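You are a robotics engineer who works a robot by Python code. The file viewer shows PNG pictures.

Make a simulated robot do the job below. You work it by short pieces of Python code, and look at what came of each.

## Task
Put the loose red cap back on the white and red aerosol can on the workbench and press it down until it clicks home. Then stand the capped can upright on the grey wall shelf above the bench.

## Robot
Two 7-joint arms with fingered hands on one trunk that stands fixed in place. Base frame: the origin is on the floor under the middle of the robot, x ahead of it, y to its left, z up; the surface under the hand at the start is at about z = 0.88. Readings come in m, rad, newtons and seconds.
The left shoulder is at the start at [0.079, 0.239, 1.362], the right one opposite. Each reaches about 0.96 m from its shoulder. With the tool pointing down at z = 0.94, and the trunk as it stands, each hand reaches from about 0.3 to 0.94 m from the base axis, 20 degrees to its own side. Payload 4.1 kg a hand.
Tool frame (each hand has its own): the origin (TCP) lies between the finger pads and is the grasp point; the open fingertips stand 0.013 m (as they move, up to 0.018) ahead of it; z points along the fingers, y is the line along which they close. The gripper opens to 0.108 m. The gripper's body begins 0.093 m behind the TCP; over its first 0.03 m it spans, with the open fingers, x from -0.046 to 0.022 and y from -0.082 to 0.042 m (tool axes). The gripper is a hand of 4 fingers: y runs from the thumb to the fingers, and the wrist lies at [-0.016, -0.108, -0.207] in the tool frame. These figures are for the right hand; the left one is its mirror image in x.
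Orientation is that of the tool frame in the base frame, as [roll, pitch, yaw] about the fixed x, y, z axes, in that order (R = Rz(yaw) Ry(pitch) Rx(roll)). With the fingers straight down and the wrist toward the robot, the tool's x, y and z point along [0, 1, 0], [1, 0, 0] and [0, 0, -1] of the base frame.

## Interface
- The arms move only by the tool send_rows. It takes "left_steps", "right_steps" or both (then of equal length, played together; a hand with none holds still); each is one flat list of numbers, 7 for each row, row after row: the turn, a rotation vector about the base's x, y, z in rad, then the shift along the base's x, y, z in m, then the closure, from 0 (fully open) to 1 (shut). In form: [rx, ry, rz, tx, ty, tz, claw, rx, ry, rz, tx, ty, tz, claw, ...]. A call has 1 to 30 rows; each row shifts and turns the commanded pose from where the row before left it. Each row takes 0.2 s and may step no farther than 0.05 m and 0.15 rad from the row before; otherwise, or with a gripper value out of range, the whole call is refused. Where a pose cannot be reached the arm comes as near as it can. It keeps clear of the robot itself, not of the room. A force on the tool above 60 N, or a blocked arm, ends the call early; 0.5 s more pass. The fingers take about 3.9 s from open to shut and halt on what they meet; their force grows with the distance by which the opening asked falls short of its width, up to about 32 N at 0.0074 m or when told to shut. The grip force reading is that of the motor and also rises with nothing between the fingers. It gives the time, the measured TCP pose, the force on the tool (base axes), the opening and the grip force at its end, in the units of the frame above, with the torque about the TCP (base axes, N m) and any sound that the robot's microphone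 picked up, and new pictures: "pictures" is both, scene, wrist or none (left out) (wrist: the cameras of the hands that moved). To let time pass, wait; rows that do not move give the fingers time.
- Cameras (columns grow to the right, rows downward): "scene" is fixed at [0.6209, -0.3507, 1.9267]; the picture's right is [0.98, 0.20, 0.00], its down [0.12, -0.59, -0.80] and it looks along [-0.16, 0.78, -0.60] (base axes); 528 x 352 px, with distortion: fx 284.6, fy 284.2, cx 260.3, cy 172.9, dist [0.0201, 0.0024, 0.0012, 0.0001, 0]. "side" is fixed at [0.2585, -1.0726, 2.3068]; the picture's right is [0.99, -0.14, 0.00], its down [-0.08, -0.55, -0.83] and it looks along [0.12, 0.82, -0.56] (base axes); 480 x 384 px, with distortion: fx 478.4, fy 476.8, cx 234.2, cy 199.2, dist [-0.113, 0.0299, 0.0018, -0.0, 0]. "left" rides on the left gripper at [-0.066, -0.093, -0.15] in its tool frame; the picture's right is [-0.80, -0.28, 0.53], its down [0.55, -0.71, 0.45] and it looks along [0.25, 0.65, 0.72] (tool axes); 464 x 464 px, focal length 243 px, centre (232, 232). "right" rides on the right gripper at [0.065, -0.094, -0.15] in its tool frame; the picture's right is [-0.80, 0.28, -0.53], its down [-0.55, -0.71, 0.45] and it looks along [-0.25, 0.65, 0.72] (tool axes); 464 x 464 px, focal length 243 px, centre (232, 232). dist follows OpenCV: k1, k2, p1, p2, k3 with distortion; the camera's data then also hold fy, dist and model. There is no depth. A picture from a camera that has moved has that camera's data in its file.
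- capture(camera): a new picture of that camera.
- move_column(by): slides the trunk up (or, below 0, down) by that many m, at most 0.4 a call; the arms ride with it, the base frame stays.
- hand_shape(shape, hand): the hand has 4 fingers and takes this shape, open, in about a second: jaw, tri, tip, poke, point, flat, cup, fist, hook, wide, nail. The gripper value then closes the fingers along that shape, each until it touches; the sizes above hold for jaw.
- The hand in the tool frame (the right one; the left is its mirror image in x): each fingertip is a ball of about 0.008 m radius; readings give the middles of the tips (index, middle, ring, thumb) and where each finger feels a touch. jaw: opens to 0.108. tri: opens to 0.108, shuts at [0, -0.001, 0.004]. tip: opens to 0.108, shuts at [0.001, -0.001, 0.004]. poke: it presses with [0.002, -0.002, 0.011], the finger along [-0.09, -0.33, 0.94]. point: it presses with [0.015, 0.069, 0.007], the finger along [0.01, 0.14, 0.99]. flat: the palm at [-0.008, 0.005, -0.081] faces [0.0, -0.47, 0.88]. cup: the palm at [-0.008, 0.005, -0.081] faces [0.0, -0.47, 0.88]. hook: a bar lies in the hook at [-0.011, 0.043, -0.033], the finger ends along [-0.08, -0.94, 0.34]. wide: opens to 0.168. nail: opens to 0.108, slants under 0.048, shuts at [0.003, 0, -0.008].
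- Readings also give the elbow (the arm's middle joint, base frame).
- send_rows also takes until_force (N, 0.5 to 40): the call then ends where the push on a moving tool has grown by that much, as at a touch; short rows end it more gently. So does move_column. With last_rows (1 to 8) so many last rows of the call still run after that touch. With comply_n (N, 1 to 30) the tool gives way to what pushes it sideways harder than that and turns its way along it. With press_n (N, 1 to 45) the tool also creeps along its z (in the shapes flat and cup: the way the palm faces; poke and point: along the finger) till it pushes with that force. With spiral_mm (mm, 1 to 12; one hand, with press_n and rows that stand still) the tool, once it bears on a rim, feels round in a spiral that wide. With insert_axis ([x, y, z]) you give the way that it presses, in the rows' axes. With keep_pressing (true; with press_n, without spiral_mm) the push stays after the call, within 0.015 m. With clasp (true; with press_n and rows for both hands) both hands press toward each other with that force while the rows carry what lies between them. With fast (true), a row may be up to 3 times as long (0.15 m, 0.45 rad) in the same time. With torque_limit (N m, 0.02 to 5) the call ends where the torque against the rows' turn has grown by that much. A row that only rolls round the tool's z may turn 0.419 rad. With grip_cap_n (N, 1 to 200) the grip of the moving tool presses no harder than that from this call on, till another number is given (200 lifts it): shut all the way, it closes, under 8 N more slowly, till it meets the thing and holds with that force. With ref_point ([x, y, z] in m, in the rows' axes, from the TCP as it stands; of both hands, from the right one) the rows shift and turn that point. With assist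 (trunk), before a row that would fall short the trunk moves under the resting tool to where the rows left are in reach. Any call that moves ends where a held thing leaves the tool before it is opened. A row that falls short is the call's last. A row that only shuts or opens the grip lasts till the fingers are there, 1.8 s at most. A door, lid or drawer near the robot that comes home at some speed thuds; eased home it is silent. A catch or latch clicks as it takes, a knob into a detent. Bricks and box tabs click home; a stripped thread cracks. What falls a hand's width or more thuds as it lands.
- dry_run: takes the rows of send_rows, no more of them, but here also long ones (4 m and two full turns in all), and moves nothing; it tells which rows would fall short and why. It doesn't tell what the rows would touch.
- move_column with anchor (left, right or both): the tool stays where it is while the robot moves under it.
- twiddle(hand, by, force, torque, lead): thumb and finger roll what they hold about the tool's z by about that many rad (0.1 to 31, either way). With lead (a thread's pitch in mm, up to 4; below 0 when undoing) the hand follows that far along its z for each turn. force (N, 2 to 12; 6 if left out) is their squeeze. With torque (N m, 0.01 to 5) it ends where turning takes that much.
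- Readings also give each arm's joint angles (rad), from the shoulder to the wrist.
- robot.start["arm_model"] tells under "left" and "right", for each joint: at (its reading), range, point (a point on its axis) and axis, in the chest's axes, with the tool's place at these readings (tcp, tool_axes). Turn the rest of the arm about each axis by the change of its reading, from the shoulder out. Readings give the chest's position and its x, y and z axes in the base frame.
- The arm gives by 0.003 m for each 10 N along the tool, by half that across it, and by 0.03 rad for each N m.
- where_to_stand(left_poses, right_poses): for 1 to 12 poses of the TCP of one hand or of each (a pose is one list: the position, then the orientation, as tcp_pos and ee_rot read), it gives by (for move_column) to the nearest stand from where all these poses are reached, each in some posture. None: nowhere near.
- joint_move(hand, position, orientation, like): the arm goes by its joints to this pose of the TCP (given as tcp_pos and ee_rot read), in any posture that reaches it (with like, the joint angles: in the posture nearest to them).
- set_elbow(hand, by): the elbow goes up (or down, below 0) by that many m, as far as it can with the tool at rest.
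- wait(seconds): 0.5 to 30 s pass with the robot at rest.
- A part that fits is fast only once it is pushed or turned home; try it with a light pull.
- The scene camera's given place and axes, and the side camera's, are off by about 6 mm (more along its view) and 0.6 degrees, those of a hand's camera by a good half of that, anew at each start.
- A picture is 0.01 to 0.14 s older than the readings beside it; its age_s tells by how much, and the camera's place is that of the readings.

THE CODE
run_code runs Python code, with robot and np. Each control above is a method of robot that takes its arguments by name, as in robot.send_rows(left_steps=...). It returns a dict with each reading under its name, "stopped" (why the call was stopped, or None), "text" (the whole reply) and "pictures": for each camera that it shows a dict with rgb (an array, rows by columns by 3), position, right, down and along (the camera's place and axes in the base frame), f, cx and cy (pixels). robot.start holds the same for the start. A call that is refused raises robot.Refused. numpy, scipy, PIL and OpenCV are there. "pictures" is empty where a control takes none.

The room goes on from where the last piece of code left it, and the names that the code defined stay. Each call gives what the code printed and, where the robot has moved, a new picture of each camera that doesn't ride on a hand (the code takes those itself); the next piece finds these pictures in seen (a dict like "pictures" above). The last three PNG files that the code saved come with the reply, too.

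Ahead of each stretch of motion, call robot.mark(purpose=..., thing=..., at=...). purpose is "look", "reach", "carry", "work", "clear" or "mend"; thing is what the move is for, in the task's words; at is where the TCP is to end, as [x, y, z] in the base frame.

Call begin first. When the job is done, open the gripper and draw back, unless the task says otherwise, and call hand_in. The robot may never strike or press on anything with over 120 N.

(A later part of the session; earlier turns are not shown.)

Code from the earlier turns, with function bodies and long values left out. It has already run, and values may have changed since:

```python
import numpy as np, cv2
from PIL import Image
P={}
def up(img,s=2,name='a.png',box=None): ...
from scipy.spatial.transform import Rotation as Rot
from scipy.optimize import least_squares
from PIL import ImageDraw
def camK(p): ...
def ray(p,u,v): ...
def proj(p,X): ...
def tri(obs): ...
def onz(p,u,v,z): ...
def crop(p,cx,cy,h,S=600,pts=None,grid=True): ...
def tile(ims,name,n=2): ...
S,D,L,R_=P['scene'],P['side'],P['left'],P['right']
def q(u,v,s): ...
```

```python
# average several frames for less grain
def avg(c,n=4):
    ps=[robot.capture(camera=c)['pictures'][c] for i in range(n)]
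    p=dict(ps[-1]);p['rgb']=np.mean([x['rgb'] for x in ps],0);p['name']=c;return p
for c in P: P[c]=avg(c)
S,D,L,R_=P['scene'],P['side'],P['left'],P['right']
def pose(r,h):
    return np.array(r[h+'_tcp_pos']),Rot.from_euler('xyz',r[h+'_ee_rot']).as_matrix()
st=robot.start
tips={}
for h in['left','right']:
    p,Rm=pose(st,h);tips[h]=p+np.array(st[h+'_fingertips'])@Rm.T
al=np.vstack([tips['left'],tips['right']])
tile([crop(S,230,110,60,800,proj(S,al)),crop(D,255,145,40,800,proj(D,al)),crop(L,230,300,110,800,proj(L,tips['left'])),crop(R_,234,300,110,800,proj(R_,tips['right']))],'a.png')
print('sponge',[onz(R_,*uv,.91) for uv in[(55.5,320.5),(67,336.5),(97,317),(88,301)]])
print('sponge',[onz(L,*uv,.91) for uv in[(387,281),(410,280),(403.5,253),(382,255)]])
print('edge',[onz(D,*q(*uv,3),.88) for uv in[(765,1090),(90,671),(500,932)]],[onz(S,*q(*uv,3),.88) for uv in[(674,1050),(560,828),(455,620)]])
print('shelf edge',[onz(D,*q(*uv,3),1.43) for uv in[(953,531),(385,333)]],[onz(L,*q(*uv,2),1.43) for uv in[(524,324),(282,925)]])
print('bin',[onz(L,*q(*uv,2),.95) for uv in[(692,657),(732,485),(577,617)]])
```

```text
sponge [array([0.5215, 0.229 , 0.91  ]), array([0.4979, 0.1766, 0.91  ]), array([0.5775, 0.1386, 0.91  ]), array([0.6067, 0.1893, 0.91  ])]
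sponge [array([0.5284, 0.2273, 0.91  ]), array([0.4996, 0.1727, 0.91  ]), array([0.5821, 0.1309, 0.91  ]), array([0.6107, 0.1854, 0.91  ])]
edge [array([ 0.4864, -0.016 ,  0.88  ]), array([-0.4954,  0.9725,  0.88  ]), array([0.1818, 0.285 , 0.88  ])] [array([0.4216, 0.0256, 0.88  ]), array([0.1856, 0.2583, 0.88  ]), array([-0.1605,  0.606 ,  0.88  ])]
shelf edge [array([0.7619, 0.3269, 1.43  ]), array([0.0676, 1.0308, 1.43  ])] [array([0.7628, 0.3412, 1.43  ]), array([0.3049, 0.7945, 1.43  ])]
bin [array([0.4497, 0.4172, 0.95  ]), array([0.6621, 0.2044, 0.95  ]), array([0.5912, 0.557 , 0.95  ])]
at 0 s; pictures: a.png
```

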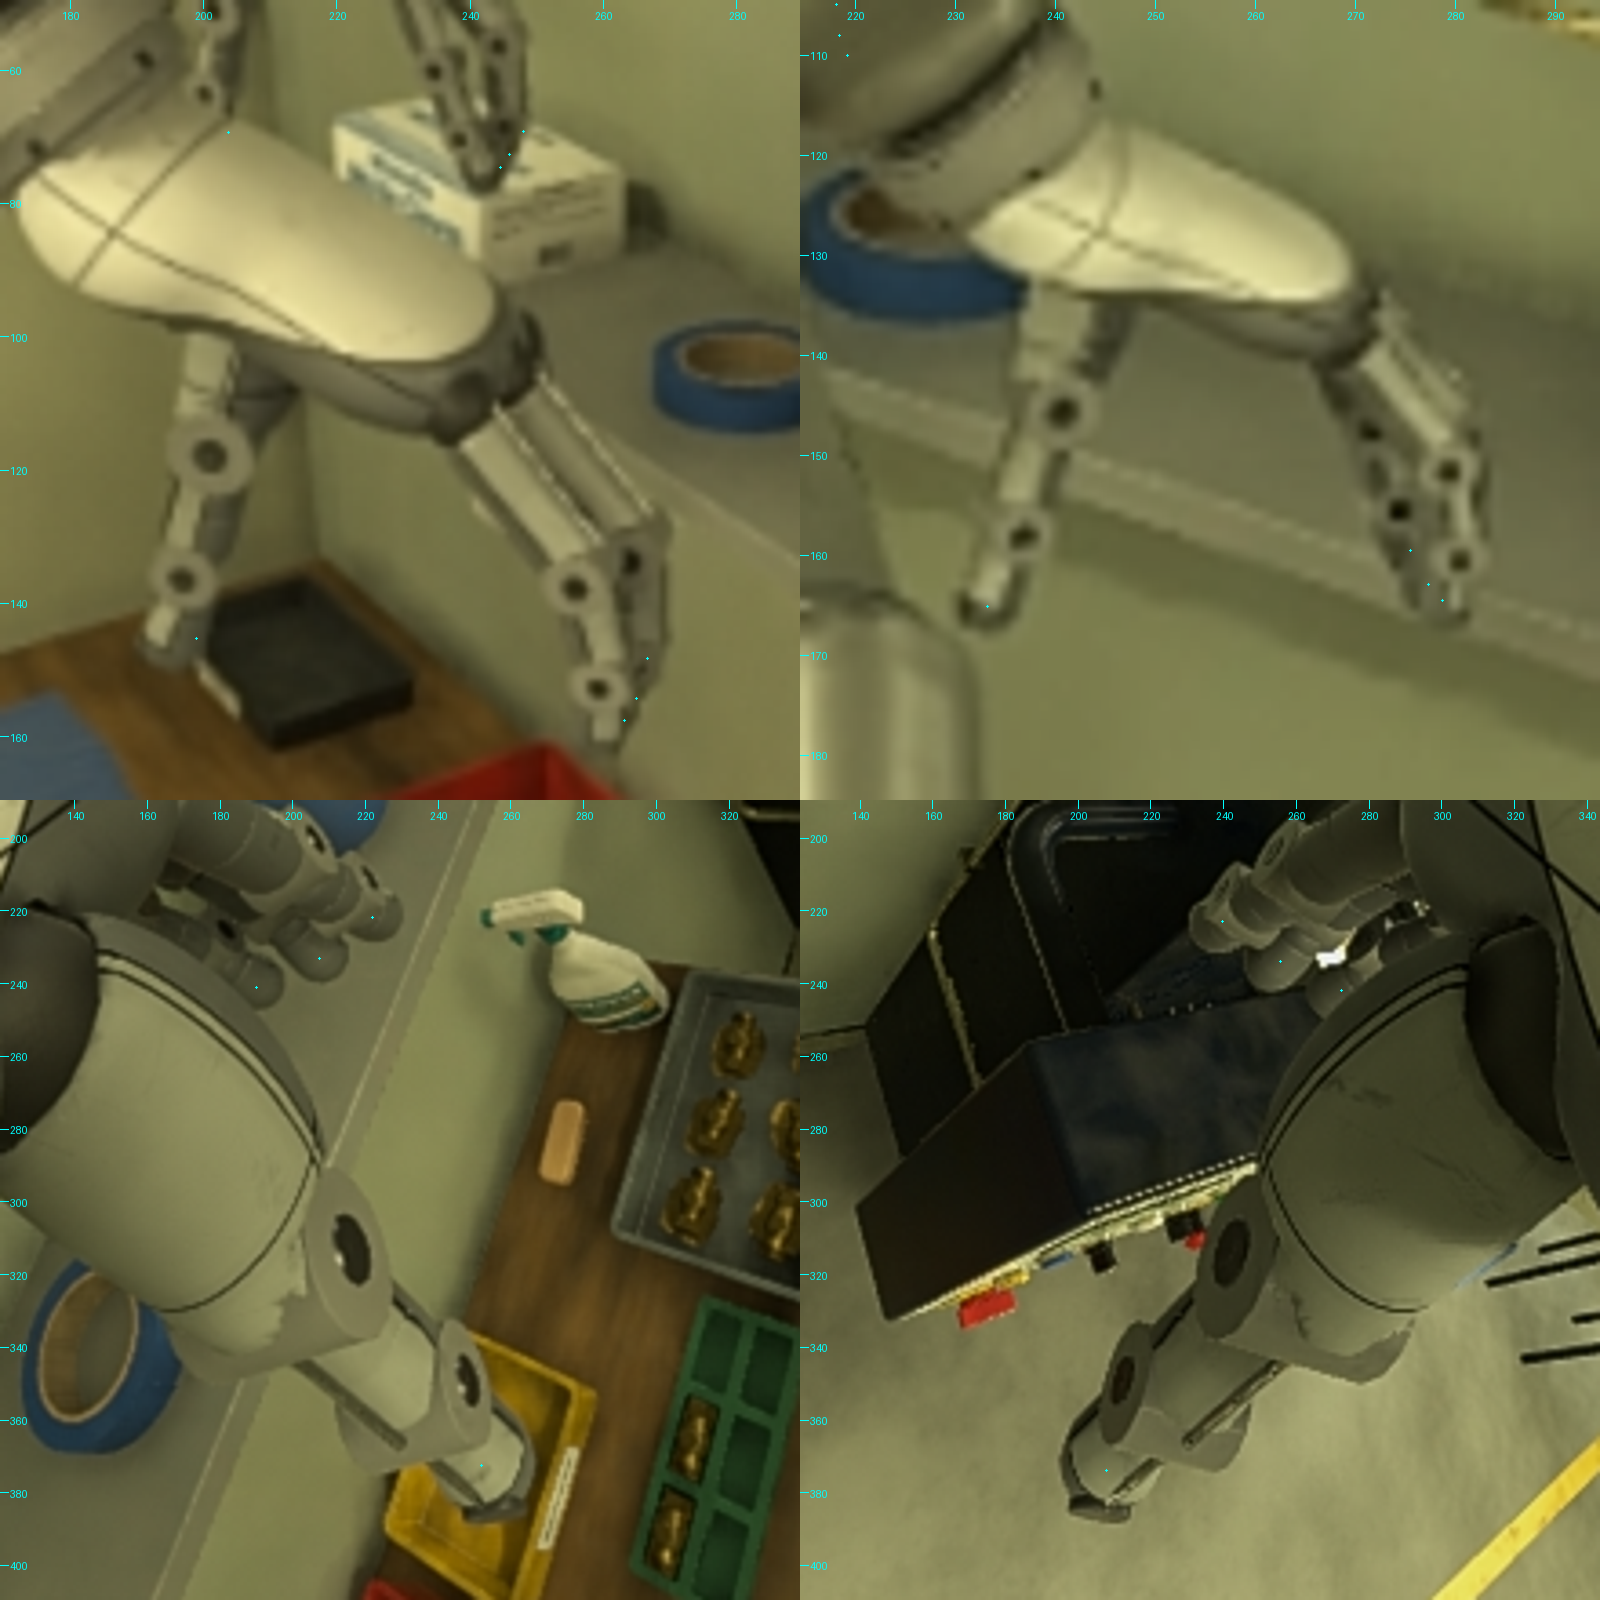

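```python
AM=robot.start['arm_model']
CH=np.array(st['chest position']);CA=np.array(st['chest axes']).T
def fk(h,qv,ch=None):
    m=AM[h];Rm=np.eye(3);t=np.zeros(3);pts=[]
    for i in range(7):
        p=np.array(m['point'][i]);a=np.array(m['axis'][i]);a=a/np.linalg.norm(a)
        pts.append(Rm@p+t)
        Ri=Rot.from_rotvec(a*(qv[i]-m['at'][i])).as_matrix()
        t=Rm@(p-Ri@p)+t;Rm=Rm@Ri
    c=CH if ch is None else ch
    return c+CA@(Rm@np.array(m['tcp'])+t),CA@Rm@np.array(m['tool_axes']).T,c+np.array(pts)@CA.T
def Rdown(yaw):  # tool y heading
    y=np.array([np.cos(np.radians(yaw)),np.sin(np.radians(yaw)),0]);z=np.array([0,0,-1.]);return np.stack([np.cross(y,z),y,z],1)
def Rside(yaw,tilt): # left hand, index up
    a,t=np.radians([yaw,tilt]);z=np.array([np.cos(a)*np.cos(t),np.sin(a)*np.cos(t),-np.sin(t)]);y=np.array([-np.sin(a),np.cos(a),0]);return np.stack([np.cross(y,z),y,z],1)
def eul(Rm):return Rot.from_matrix(Rm).as_euler('xyz').tolist()
def row(p0,R0,p1,R1,c):return list(Rot.from_matrix(R1@R0.T).as_rotvec())+list(np.array(p1)-p0)+[c]
pL,RL=pose(st,'left');pR,RR=pose(st,'right')
can=np.array([.381,.117,.95]);cap=np.array([.4775,.25,.912])
for yaw in(-45,-60,-75):
  for tilt in(0,15,30):
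    R1=Rside(yaw,tilt);pre=can-.1*R1[:,2]
    r=robot.dry_run(left_steps=row(pL,RL,pre,R1,0)+row(pre,R1,can,R1,0))
    print(yaw,tilt,r['text'][:400])
for yaw in(0,30,60,90,120):
    R1=Rdown(yaw);pre=cap+[0,0,.1]
    r=robot.dry_run(right_steps=row(pR,RR,pre,R1,0)+row(pre,R1,cap,R1,0))
    print(yaw,r['text'][:400])
print(r.keys())
```

```text
-45 0 left hand would fall short: row 1, 2 (row 1: joint 4 at its end (1 is at the shoulder); short by 0.543 m and 1.222 rad; another posture of the arm reaches the last pose; with assist the robot looks for a place from which the rows are in reach)
left fingertips at the last pose, as now bent (base frame): [[0.426, 0.155, 0.96], [0.426, 0.155, 0.941], [0.424, 0.158, 0.923], [0.338, 0.07, 0.944]]
-45 15 left hand would fall short: row 1, 2 (row 1: joint 4 at its end (1 is at the shoulder); short by 0.516 m and 1.047 rad; another posture of the arm reaches the last pose; with assist the robot looks for a place from which the rows are in reach)
left fingertips at the last pose, as now bent (base frame): [[0.427, 0.153, 0.959], [0.424, 0.156, 0.941], [0.418, 0.163, 0.924], [0.337, 0.071, 0.944]]
-45 30 left hand would fall short: row 1, 2 (row 1: joint 4 at its end (1 is at the shoulder); short by 0.494 m and 0.89 rad; another posture of the arm reaches the last pose; with assist the robot looks for a place from which the rows are in reach)
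left fingertips at the last pose, as now bent (base frame): [[0.428, 0.152, 0.957], [0.422, 0.158, 0.941], [0.414, 0.168, 0.927], [0.335, 0.072, 0.944]]
-60 0 left hand would fall short: row 1, 2 (row 1: joint 4 at its end (1 is at the shoulder); short by 0.517 m and 1.134 rad; another posture of the arm reaches the last pose; with assist the robot looks for a place from which the rows are in reach)
left fingertips at the last pose, as now bent (base frame): [[0.435, 0.141, 0.96], [0.435, 0.141, 0.941], [0.433, 0.145, 0.923], [0.328, 0.082, 0.944]]
-60 15 left hand would fall short: row 1, 2 (row 1: joint 4 at its end (1 is at the shoulder); short by 0.493 m and 0.942 rad; another posture of the arm reaches the last pose; with assist the robot looks for a place from which the rows are in reach)
left fingertips at the last pose, as now bent (base frame): [[0.436, 0.139, 0.959], [0.433, 0.144, 0.941], [0.43, 0.151, 0.924], [0.327, 0.084, 0.944]]
-60 30 left hand would fall short: row 1, 2 (row 1: joint 4 at its end (1 is at the shoulder); short by 0.472 m and 0.768 rad; another posture of the arm reaches the last pose; with assist the robot looks for a place from which the rows are in reach)
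left fingertips at the last pose, as now bent (base frame): [[0.437, 0.138, 0.957], [0.432, 0.146, 0.941], [0.426, 0.157, 0.927], [0.326, 0.085, 0.944]]
-75 0 left hand would fall short: row 1, 2 (row 1: joint 4 at its end (1 is at the shoulder); short by 0.487 m and 1.03 rad; another posture of the arm reaches the last pose; with assist the robot looks for a place from which the rows are in reach)
left fingertips at the last pose, as now bent (base frame): [[0.44, 0.126, 0.96], [0.44, 0.126, 0.941], [0.44, 0.13, 0.923], [0.321, 0.096, 0.944]]
-75 15 left hand would fall short: row 1, 2 (row 1: joint 4 at its end (1 is at the shoulder); short by 0.467 m and 0.855 rad; another posture of the arm reaches the last pose; with assist the robot looks for a place from which the rows are in reach)
left fingertips at the last pose, as now bent (base frame): [[0.44, 0.124, 0.959], [0.439, 0.129, 0.941], [0.438, 0.137, 0.924], [0.321, 0.098, 0.944]]
-75 30 left hand would fall short: row 1, 2 (row 1: joint 4 at its end (1 is at the shoulder); short by 0.446 m and 0.681 rad; another posture of the arm reaches the last pose; with assist the robot looks for a place from which the rows are in reach)
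left fingertips at the last pose, as now bent (base frame): [[0.441, 0.122, 0.957], [0.438, 0.132, 0.941], [0.436, 0.144, 0.927], [0.32, 0.1, 0.944]]
0 every row is in reach
right fingertips at the last pose, as now bent (base frame): [[0.537, 0.258, 0.909], [0.538, 0.239, 0.909], [0.538, 0.221, 0.913], [0.415, 0.242, 0.911]]
30 every row is in reach
right fingertips at the last pose, as now bent (base frame): [[0.524, 0.287, 0.909], [0.534, 0.271, 0.909], [0.543, 0.256, 0.913], [0.426, 0.212, 0.911]]
60 every row is in reach
right fingertips at the last pose, as now bent (base frame): [[0.498, 0.306, 0.909], [0.515, 0.298, 0.909], [0.531, 0.288, 0.913], [0.451, 0.193, 0.911]]
90 every row is in reach
right fingertips at the last pose, as now bent (base frame): [[0.467, 0.31, 0.909], [0.486, 0.311, 0.909], [0.504, 0.311, 0.913], [0.483, 0.188, 0.911]]
120 every row is in reach
right fingertips at the last pose, as now bent (base frame): [[0.437, 0.297, 0.909], [0.453, 0.308, 0.909], [0.469, 0.317, 0.913], [0.512, 0.199, 0.911]]
dict_keys(['stopped', 'text', 'every row is in reach', 'right fingertips at the last pose, as now bent (base frame)', 'pictures'])
at 0 s; pictures: scene, side
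```

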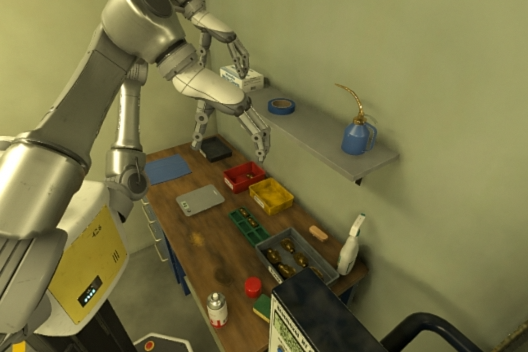

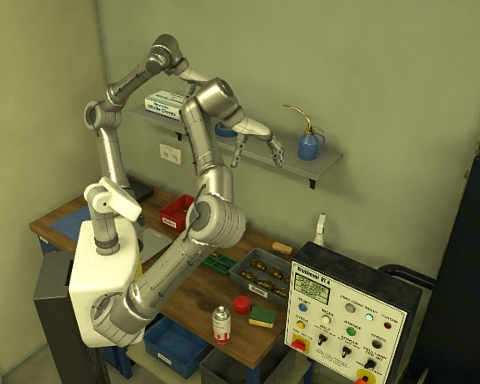

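```python
from scipy.spatial.transform import Slerp
def slerp(R0,R1,s):
    return Rot.from_rotvec(Rot.from_matrix(R1@R0.T).as_rotvec()*s).as_matrix()@R0
def bez(ps,s):
    ps=[np.array(p,float) for p in ps]
    while len(ps)>1: ps=[a*(1-s)+b*s for a,b in zip(ps[:-1],ps[1:])]
    return ps[0]
def ease(n,a=0.25):
    t=(np.arange(n)+.5)/n;v=np.minimum(1,np.minimum(t,1-t)/a+.15);return np.cumsum(v)/v.sum()
def path(ps,R0,R1,n,rs=lambda s:s,a=.25):
    ss=np.linspace(0,1,300);X=np.array([bez(ps,s) for s in ss]);l=np.r_[0,np.cumsum(np.linalg.norm(np.diff(X,axis=0),axis=1))]
    out=[]
    for e in ease(n,a):
        s=np.interp(e*l[-1],l,ss);out.append((bez(ps,s),slerp(R0,R1,rs(e))))
    return out
def rows(p0,R0,poses,cs):
    o=[]
    if np.isscalar(cs):cs=[cs]*len(poses)
    for (p,Rm),c in zip(poses,cs):
        o+=row(p0,R0,p,Rm,float(c));p0,R0=np.array(p),Rm
    return [float(x) for x in o]
def mx(rw):
    a=np.array(rw).reshape(-1,7);return np.linalg.norm(a[:,:3],axis=1).max().round(3),np.linalg.norm(a[:,3:6],axis=1).max().round(3)
for yaw in(-55,-65,-75):
  for tilt in(10,20,30):
    R1=Rside(yaw,tilt);zh=Rside(yaw,0)[:,2];pre=can-.09*zh+[0,0,.02]
    ps=path([pL,[.47,.46,1.35],[.33,.38,1.03],pre],RL,R1,10)+[(can,R1)]
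    R2=Rside(20,tilt);sh=np.array([.59,.61,1.5])
    ps2=path([can,can+[0,0,.15],[.6,.25,1.3],[.45,.42,1.6],sh+[0,0,.03]],R1,R2,12)+[(sh,R2)]
    r=robot.dry_run(left_steps=rows(pL,RL,ps+ps2,0))
    print(yaw,tilt,r['text'].split('\n')[0])
```

```text
-55 10 left hand would fall short: row 6, 7, 8, 9, 10, 11, 12, 13, 14, 15, 16, 17, 18, 19, 20, 21, 22, 23, 24 (row 6: joint 4, 5 at its end (1 is at the shoulder); short by 0.098 m and 0.175 rad; another posture of the arm reaches the last pose; with assist the robot looks for a place from which the rows are in reach)
-55 20 left hand would fall short: row 5, 6, 7, 8, 9, 10, 11, 12, 13, 14, 15, 16, 17, 18, 19, 20, 21 (row 5: joint 4 at its end (1 is at the shoulder); short by 0.069 m and 0.122 rad; another posture of the arm reaches the last pose; with assist the robot looks for a place from which the rows are in reach)
-55 30 left hand would fall short: row 5, 6, 7, 8, 9, 10, 11, 12, 13, 14, 15, 16, 17, 18, 19, 20 (row 5: joint 4 at its end (1 is at the shoulder); short by 0.07 m and 0.105 rad; another posture of the arm reaches the last pose; with assist the robot looks for a place from which the rows are in reach)
-65 10 left hand would fall short: row 7, 8, 9, 10, 11, 12, 13, 14, 15, 16, 17, 18, 19, 20, 21, 22, 23, 24 (row 7: joint 3, 5 at its end (1 is at the shoulder); short by 0.015 m and 0.035 rad; another posture of the arm reaches the last pose; with assist the robot looks for a place from which the rows are in reach)
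-65 20 left hand would fall short: row 6, 7, 8, 9, 10, 11, 12, 13, 14, 15, 16, 17, 18, 19, 20, 21, 22, 23, 24 (row 6: joint 4, 5 at its end (1 is at the shoulder); short by 0.06 m and 0.087 rad; another posture of the arm reaches the last pose; with assist the robot looks for a place from which the rows are in reach)
-65 30 left hand would fall short: row 6, 7, 8, 9, 10, 11, 12, 13, 14, 15, 16, 17, 18, 19, 20, 21, 22, 23, 24 (row 6: joint 4, 5 at its end (1 is at the shoulder); short by 0.074 m and 0.105 rad; another posture of the arm reaches the last pose; with assist the robot looks for a place from which the rows are in reach)
-75 10 left hand would fall short: row 15, 16, 17, 18, 19, 20, 21, 22, 23, 24 (row 15: joint 4, 7 at its end (1 is at the shoulder); short by 0.029 m and 0.052 rad; another posture of the arm reaches the last pose; with assist the robot looks for a place from which the rows are in reach)
-75 20 left hand would fall short: row 8, 9, 10, 11, 12, 13, 14, 15, 16, 17, 18, 19, 20, 21, 22, 23, 24 (row 8: joint 3 at its end (1 is at the shoulder); short by 0.091 m and 0.14 rad; another posture of the arm reaches the last pose; with assist the robot looks for a place from which the rows are in reach)
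-75 30 left hand would fall short: row 7, 8, 9, 10, 11, 12, 13, 14, 15, 16, 17, 18, 19, 20, 21, 22, 23, 24 (row 7: joint 4, 5 at its end (1 is at the shoulder); short by 0.085 m and 0.122 rad; another posture of the arm reaches the last pose; with assist the robot looks for a place from which the rows are in reach)
at 0 s; pictures: scene, side
```

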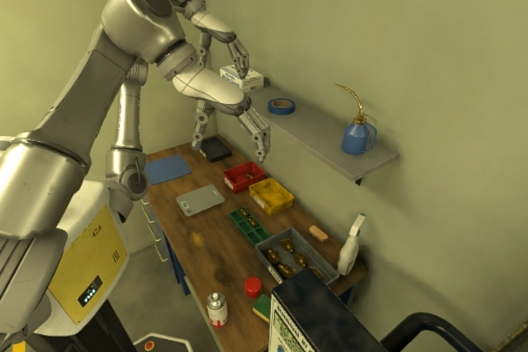

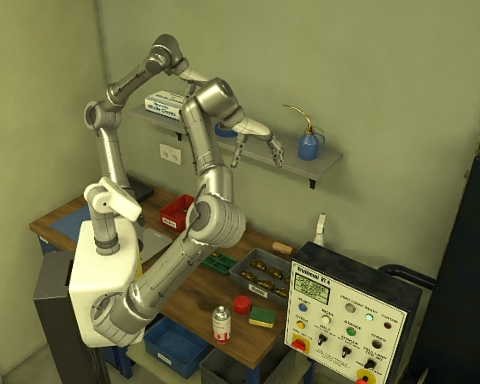

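```python
qL0=np.array(st['left_joint angles']);qR0=np.array(st['right_joint angles'])
for q4 in(1.6,2.0,2.2,2.4,2.51):
    qq=qL0.copy();qq[3]=q4;p,Rm,pts=fk('left',qq);w=p+Rm@[.016,-.108,-.207]
    print(q4,np.linalg.norm(w-[.079,.239,1.362]).round(3))
def ik(h,p,Rm,q0,wm=0.0,w0=.02,ch=None):
    rg=np.array(AM[h]['range']);mid=rg.mean(1);hw=(rg[:,1]-rg[:,0])/2
    def f(qv):
        a,b,_=fk(h,qv,ch);return np.r_[(a-p)*10,Rot.from_matrix(b@Rm.T).as_rotvec()*3,w0*(qv-q0),wm*((qv-mid)/hw)**3]
    s=least_squares(f,np.clip(q0,rg[:,0]+1e-3,rg[:,1]-1e-3),bounds=(rg[:,0],rg[:,1]),max_nfev=60)
    return s.x,np.linalg.norm(s.fun[:6])
rng=np.random.default_rng(0);rg=np.array(AM['left']['range'])
np.set_printoptions(precision=3,suppress=True,linewidth=160)
for (p,Rm,nm) in[(can,Rside(-60,20),'can-60'),(can,Rside(-75,20),'can-75'),(np.array([.59,.61,1.5]),Rside(10,20),'shelf')]:
    print(nm)
    for i in range(14):
        qv,e=ik('left',p,Rm,rng.uniform(rg[:,0],rg[:,1]),.03,.003)
        if e<.02:print(qv,fk('left',qv)[2][3])
```

```text
1.6 0.584
2.0 0.487
2.2 0.432
2.4 0.372
2.51 0.338
can-60
[ 0.31   1.026 -1.443  2.402  2.209  1.123 -0.158] [0.174 0.546 1.152]
[-0.547  0.415 -0.292  2.069 -2.327  0.157 -2.387] [-0.114  0.373  1.048]
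[-0.548  0.413 -0.292  2.067 -2.316  0.156 -2.4  ] [-0.114  0.372  1.048]
[-0.585  0.331 -0.548  2.116 -0.523 -0.182  1.895] [-0.131  0.333  1.044]
[-0.546  0.418 -0.292  2.071 -2.341  0.157 -2.371] [-0.113  0.374  1.049]
[-0.547  0.415 -0.292  2.068 -2.327  0.157 -2.388] [-0.114  0.373  1.048]
[-0.548  0.414 -0.292  2.068 -2.322  0.156 -2.394] [-0.114  0.372  1.048]
[ 0.41   0.991 -1.761  2.048 -1.206 -1.188 -2.861] [0.199 0.535 1.15 ]
[ 0.404  0.992 -1.754  2.047 -1.208 -1.183 -2.864] [0.197 0.536 1.149]
[-0.048  0.958 -0.999  2.387  2.302  0.82  -0.383] [0.071 0.537 1.119]
[-0.547  0.417 -0.292  2.07  -2.335  0.157 -2.378] [-0.114  0.373  1.049]
[-0.545  0.421 -0.292  2.073 -2.357  0.158 -2.351] [-0.113  0.375  1.049]
[-0.592  0.316 -0.544  2.132 -0.44  -0.192  1.798] [-0.133  0.327  1.044]
can-75
[-0.451  0.573 -0.601  2.196  0.114 -0.2    1.436] [-0.079  0.423  1.057]
[-0.453  0.569 -0.598  2.199  0.131 -0.204  1.418] [-0.079  0.422  1.056]
[-0.424  0.618 -0.641  2.127 -0.227 -0.128  1.807] [-0.068  0.438  1.061]
[ 0.283  1.129 -1.318  2.354  2.199  0.721 -0.112] [0.162 0.568 1.184]
[ 0.154  1.108 -1.148  2.345  2.263  0.617 -0.206] [0.13  0.567 1.17 ]
[-0.42   0.625 -0.645  2.113 -0.301 -0.115  1.887] [-0.066  0.441  1.062]
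[-0.425  0.617 -0.641  2.13  -0.216 -0.13   1.794] [-0.068  0.438  1.061]
[-0.285  0.818 -0.557  2.005 -2.173 -0.    -2.254] [-0.006  0.505  1.094]
shelf
[-0.088  1.918  0.239  2.082  0.647 -1.378  2.918] [0.101 0.598 1.496]
[ 0.103  2.08   0.18   1.802 -2.229  1.231 -0.466] [0.094 0.57  1.556]
[ 0.78   0.84   0.289  1.994 -0.085 -1.845  1.773] [0.335 0.495 1.228]
[ 1.157  0.356  0.702  1.914 -0.581 -1.627  1.101] [0.449 0.314 1.261]
[ 1.472  0.155  1.052  1.887 -0.802 -1.365  0.753] [0.474 0.213 1.35 ]
[ 0.756  1.932 -0.617  2.131  0.642 -1.373  2.93 ] [0.1   0.597 1.501]
[ 1.712  0.089  1.315  1.876 -0.905 -1.162  0.545] [0.468 0.166 1.429]
[ 0.859  1.931 -0.721  2.135  0.637 -1.374  2.929] [0.1   0.598 1.5  ]
[ 1.176  1.901 -0.747  1.876 -2.333  1.372 -0.593] [0.108 0.596 1.504]
[ 1.265  0.248  1.142  2.136  2.61   1.549 -2.537] [0.461 0.274 1.28 ]
[2.203 0.128 2.101 2.137 2.643 0.762 2.745] [0.405 0.129 1.586]
[ 1.266  0.248  1.143  2.136  2.609  1.548 -2.538] [0.461 0.274 1.28 ]
[ 1.322  1.904 -0.897  1.882 -2.336  1.37  -0.589] [0.108 0.596 1.506]
at 0 s; pictures: none, as the robot has not moved
```

```python
import time
SH=np.array([.079,.239,1.362]);N=np.array([.7071,.7071,0]);T=np.array([-.7071,.7071,0])
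def info(ps):
    d=[np.linalg.norm(p+Rm@[.016,-.108,-.207]-SH) for p,Rm in ps]
    nn=[p@N for p,Rm in ps if 1.2<p[2]<1.52]
    return np.round(d,2),round(max(nn),3)
t0=time.time()
for yaw in(-60,-70,-80):
  for tilt in(10,20,30):
    R1=Rside(yaw,tilt);zh=Rside(yaw,0)[:,2];pre=can-.09*zh+[0,0,.02]
    ps=path([pL,[.6,.42,1.45],[.5,.42,1.15],[.33,.3,1.0],pre],RL,R1,14,lambda s:min(1,s/.6))+[(can,R1)]
    R2=Rside(-15,tilt);sh=np.array([.59,.61,1.53])
    ps2=path([can,can+[0,0,.15],[.6,.25,1.15],[.62,.28,1.45],[.55,.35,1.6],sh+[0,0,.03]],R1,R2,14,lambda s:max(0,(s-.5)/.5))+[(sh,R2)]
    r=robot.dry_run(left_steps=rows(pL,RL,ps+ps2,0))
    print(yaw,tilt,r['text'].split('\n')[0][:200])
    if tilt==20:print(info(ps),info(ps2))
print(time.time()-t0)
```

```text
-60 10 every row is in reach
-60 20 every row is in reach
(array([0.57, 0.55, 0.52, 0.48, 0.43, 0.39, 0.36, 0.34, 0.33, 0.33, 0.33, 0.34, 0.35, 0.35, 0.37]), np.float64(0.637)) (array([0.35, 0.32, 0.29, 0.27, 0.28, 0.3 , 0.33, 0.34, 0.37, 0.4 , 0.44, 0.47, 0.49, 0.5 , 0.49]), np.float64(0.656))
-60 30 left hand would fall short: row 19, 20, 21, 22, 23, 24, 25, 26, 27, 28, 29, 30 (row 19: joint 4, 7 at its end (1 is at the shoulder); short by 0.039 m and 0.0 rad; another posture of the arm reaches t
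-70 10 every row is in reach
-70 20 every row is in reach
(array([0.57, 0.56, 0.53, 0.49, 0.45, 0.42, 0.39, 0.37, 0.37, 0.36, 0.36, 0.37, 0.37, 0.37, 0.38]), np.float64(0.637)) (array([0.36, 0.33, 0.3 , 0.3 , 0.31, 0.33, 0.36, 0.37, 0.39, 0.41, 0.45, 0.47, 0.49, 0.5 , 0.49]), np.float64(0.656))
-70 30 every row is in reach
-80 10 every row is in reach
-80 20 every row is in reach
(array([0.58, 0.56, 0.54, 0.51, 0.47, 0.45, 0.42, 0.41, 0.4 , 0.4 , 0.39, 0.39, 0.39, 0.39, 0.39]), np.float64(0.637)) (array([0.38, 0.35, 0.33, 0.33, 0.34, 0.37, 0.4 , 0.4 , 0.41, 0.43, 0.45, 0.48, 0.49, 0.5 , 0.49]), np.float64(0.656))
-80 30 every row is in reach
3.8688647747039795
at 0 s; pictures: scene, side
```

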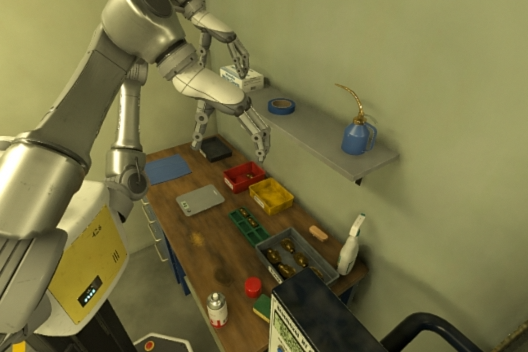

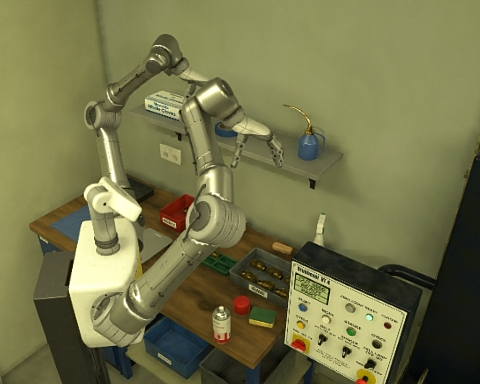

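```python
def cloud(h,p,Rm):
    sx=1 if h=='right' else -1
    pts=[]
    for x in(.015,-.015,-.04):
        for yz in[(.062,.004),(.068,-.03),(.05,-.06),(.03,-.09),(-.01,-.11),(-.05,-.14)]:pts.append([x*sx,*yz])
    for yz in[(-.061,.002),(-.055,-.03),(-.045,-.07)]:pts.append([-.005*sx,*yz])
    pts.append([.065*sx,-.094,-.15])
    return p+np.array(pts)@Rm.T
from scipy.spatial.distance import cdist
YL,TL=-68,20
RLg=Rside(YL,TL);zh=Rside(YL,0)[:,2];preL=can-.095*zh+[0,0,.02]
RRg=Rdown(95);preR=np.array([.4775,.25,1.0])+.007*RRg[:,0]
n=28
psL=path([pL,[.6,.42,1.45],[.46,.46,1.15],[.27,.38,1.0],preL],RL,RLg,n,lambda s:min(1,s/.6))
psR=path([pR,[.47,.2,1.4],preR+[0,0,.15],preR],RR,RRg,n,lambda s:min(1,s/.9))
rl=rows(pL,RL,psL,0);rr=rows(pR,RR,psR,np.linspace(0,.12,n))
print(mx(rl),mx(rr),info(psL))
print([round(cdist(cloud('left',*a),cloud('right',*b)).min(),3) for a,b in zip(psL,psR)])
capg=preR.copy();capg[2]=.919
print(cdist(cloud('left',can,RLg),cloud('right',capg,RRg)).min())
print(robot.dry_run(left_steps=rows(pL,RL,psL+[(can,RLg)],0),right_steps=rows(pR,RR,psR+[(capg,RRg)],0))['text'])
```

```text
(np.float64(0.093), np.float64(0.038)) (np.float64(0.08), np.float64(0.03)) (array([0.58, 0.57, 0.57, 0.56, 0.54, 0.52, 0.51, 0.49, 0.47, 0.45, 0.43, 0.41, 0.4 , 0.39, 0.38, 0.38, 0.37, 0.37, 0.37, 0.37, 0.37, 0.37, 0.37, 0.37, 0.37,
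       0.37, 0.37, 0.37]), np.float64(0.638))
[np.float64(0.242), np.float64(0.239), np.float64(0.236), np.float64(0.235), np.float64(0.237), np.float64(0.242), np.float64(0.248), np.float64(0.236), np.float64(0.226), np.float64(0.217), np.float64(0.209), np.float64(0.2), np.float64(0.191), np.float64(0.182), np.float64(0.172), np.float64(0.163), np.float64(0.151), np.float64(0.139), np.float64(0.126), np.float64(0.114), np.float64(0.102), np.float64(0.091), np.float64(0.082), np.float64(0.075), np.float64(0.07), np.float64(0.071), np.float64(0.074), np.float64(0.077)]
0.053334636443848164
every row is in reach
left fingertips at the last pose, as now bent (base frame): [[0.439, 0.131, 0.958], [0.436, 0.137, 0.94], [0.433, 0.146, 0.925], [0.323, 0.092, 0.944]]
right fingertips at the last pose, as now bent (base frame): [[0.454, 0.308, 0.916], [0.473, 0.311, 0.916], [0.491, 0.312, 0.92], [0.481, 0.188, 0.918]]
at 0 s; pictures: scene, side
```

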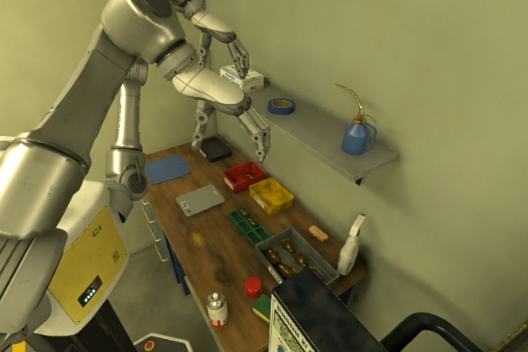

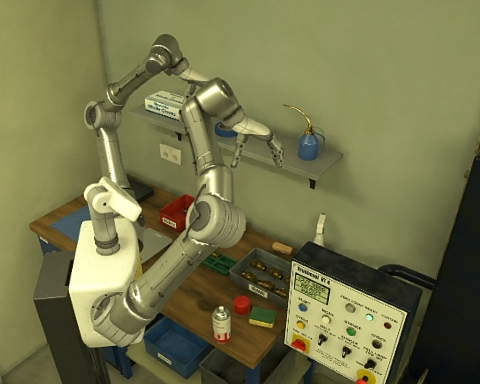

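```python
robot.mark(purpose="reach",thing="red cap (right hand) and aerosol can (left hand)",at=[float(x) for x in capg])
r=robot.send_rows(left_steps=rl,right_steps=rr)
print(r['text'])
cmd={'left':(preL.copy(),RLg.copy()),'right':(preR.copy(),RRg.copy())}
H=[dict(st=st,**P)]
def snap(r,cs=('scene','side','left','right')):
    d={c:avg(c) for c in cs};d['st']=r;H.append(d);return d
d=snap(r)
up(np.hstack([d['left']['rgb'],d['right']['rgb']]),2,'lr.png')
tile([crop(d['scene'],230,262,90,800),crop(d['side'],220,290,90,800)],'a.png')
```

```text
time: 6.9
left_tcp_pos: [0.3441, 0.2027, 0.9701]
left_ee_rot: [-3.125, 1.221, 1.974]
left_wrist_force: [-0.2, 0.2, 0.5]
left_moment: [0.01, -0.02, 0.02]
left_grip_width: 0.1077
left_grasp_force: 0.1
left_shape: jaw
left_fingertips: [[-0.0086, 0.0612, 0.0032], [0.0105, 0.0617, 0.0039], [0.0276, 0.0619, -0.0002], [0.0071, -0.0614, 0.0017]]
left_joint angles: [-0.717, 0.209, -0.026, 2.421, 1.103, -0.661, 0.433]
left_elbow: [-0.1723, 0.2962, 1.0614]
right_tcp_pos: [0.4704, 0.2481, 1.0017]
right_ee_rot: [-3.139, -0.005, -3.056]
right_wrist_force: [0.7, 0.4, 0.4]
right_moment: [-0.05, 0.01, 0.01]
right_grip_width: 0.0944
right_grasp_force: 0.0
right_shape: jaw
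right_fingertips: [[0.008, 0.0549, 0.0042], [-0.0093, 0.0552, 0.0042], [-0.0276, 0.0555, -0.0003], [-0.0067, -0.0557, 0.0032]]
right_joint angles: [1.436, 0.213, -1.616, 1.682, 1.244, -0.621, 0.208]
right_elbow: [0.4647, -0.1864, 1.3098]
left joints allow a turn about the tool's z of: [0.175, -0.349]
right joints allow a turn about the tool's z of: [2.269, -1.396]
trunk travel left (down, up): [-0.867, 0.073]
chest position: [0.003, 0.0014, 1.3595]
chest axes: [[1.0, 0.0, -0.0021], [0.0, 1.0, -0.0013], [0.0021, 0.0013, 1.0]]
at 7 s; pictures: scene, side, lr.png, a.png
```

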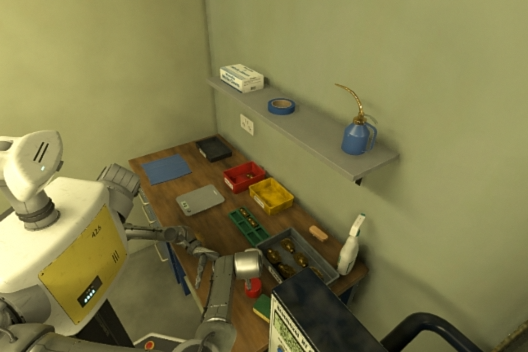

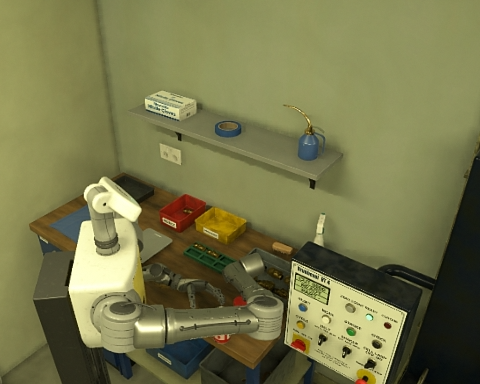

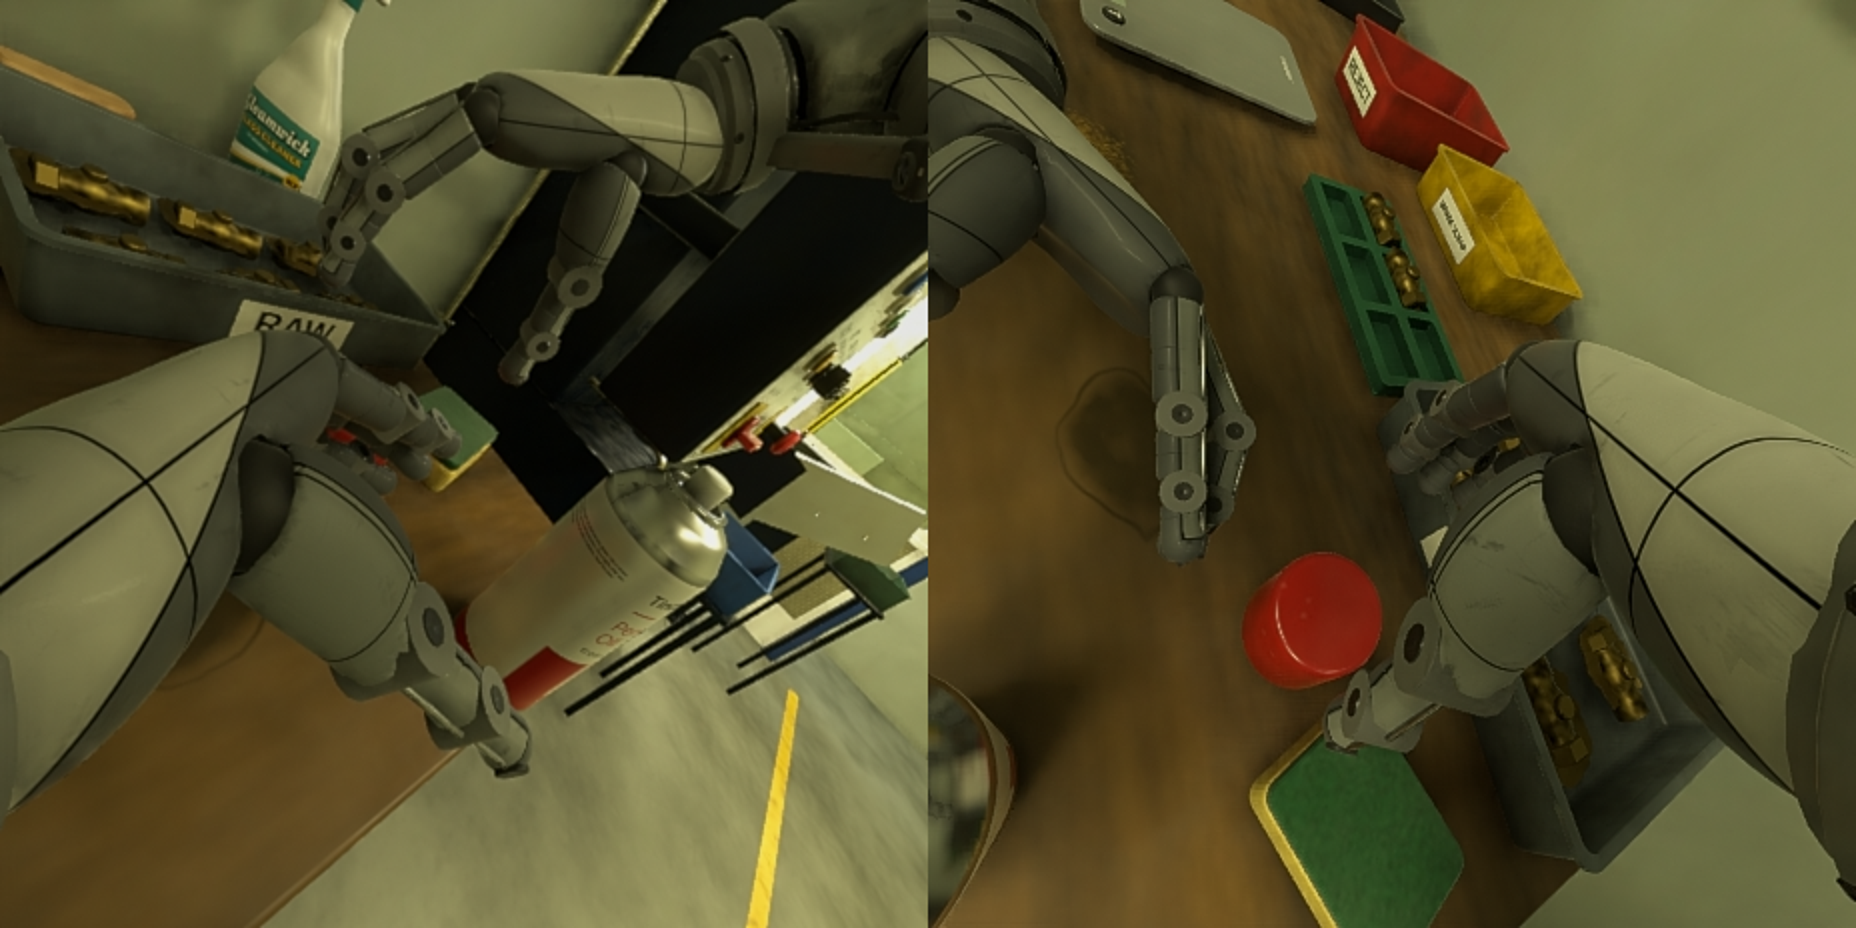

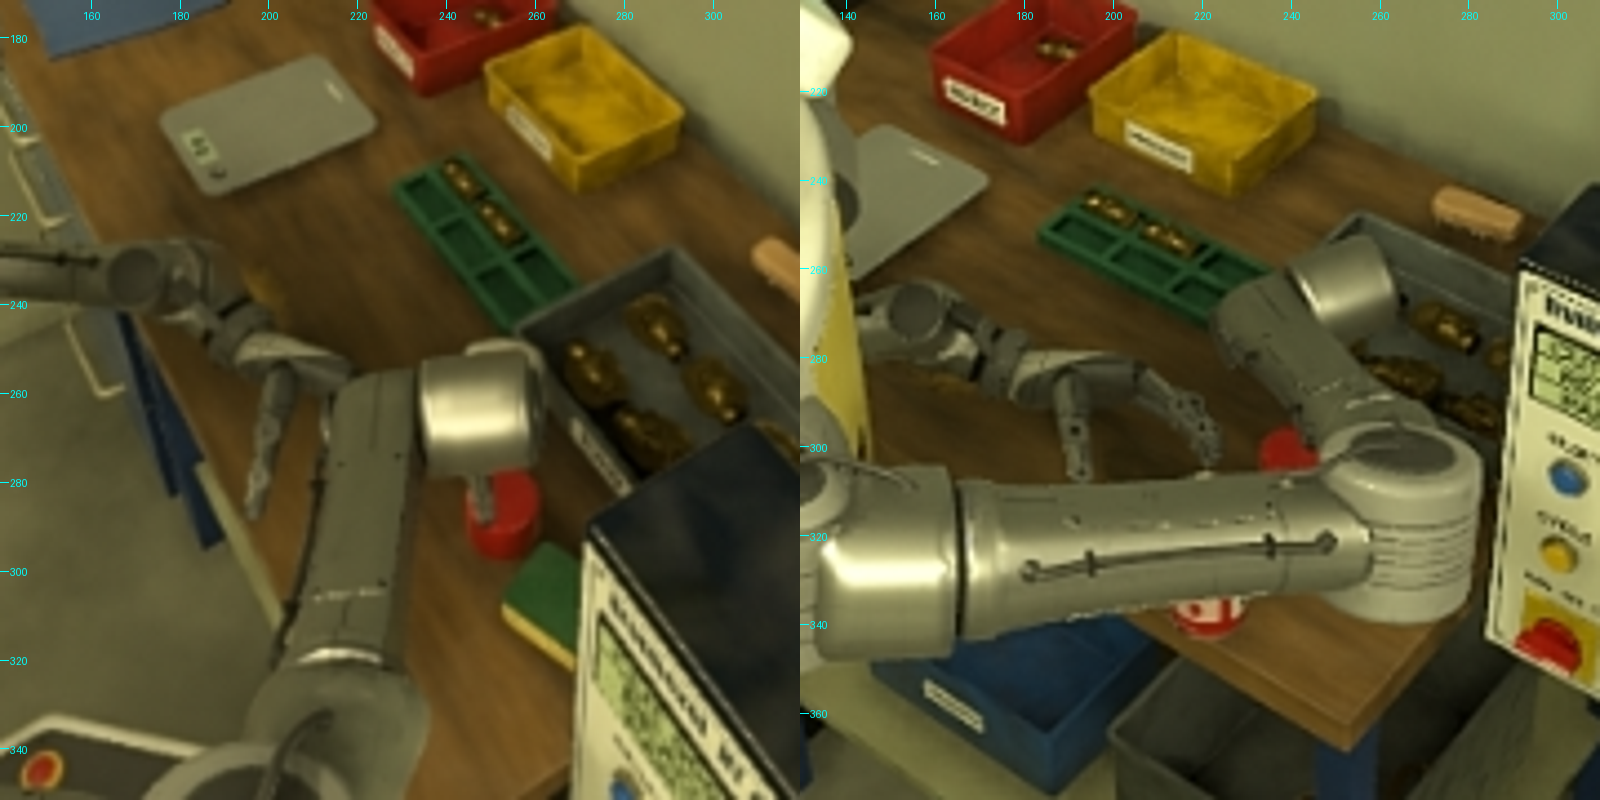

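```python
def circ(c,rad,n=48,ax=None):
    a=np.linspace(0,2*np.pi,n,endpoint=False)
    if ax is None: u,v=np.array([1.,0,0]),np.array([0,1.,0])
    else:
        u=np.cross([0,1,0],ax);u/=np.linalg.norm(u);v=np.cross(ax,u)
    return np.array(c)+rad*(np.outer(np.cos(a),u)+np.outer(np.sin(a),v))
def gam(p,g=.6):
    return 255*(np.clip(p['rgb'],0,255)/255)**g
L1,R1_=d['left'],d['right']
cm=np.vstack([circ([.381,.117,.88],.033),circ([.381,.117,1.005],.033),circ([.381,.117,1.0457],.007,16)])
pm=np.vstack([circ([.4775,.25,.88],.033),circ([.4775,.25,.93],.033)])
tile([crop(gam(L1),298,295,80,960,proj(L1,cm)),crop(gam(R1_),192,310,48,960,proj(R1_,pm))],'a.png')
```

```text
at 7 s; pictures: a.png
```

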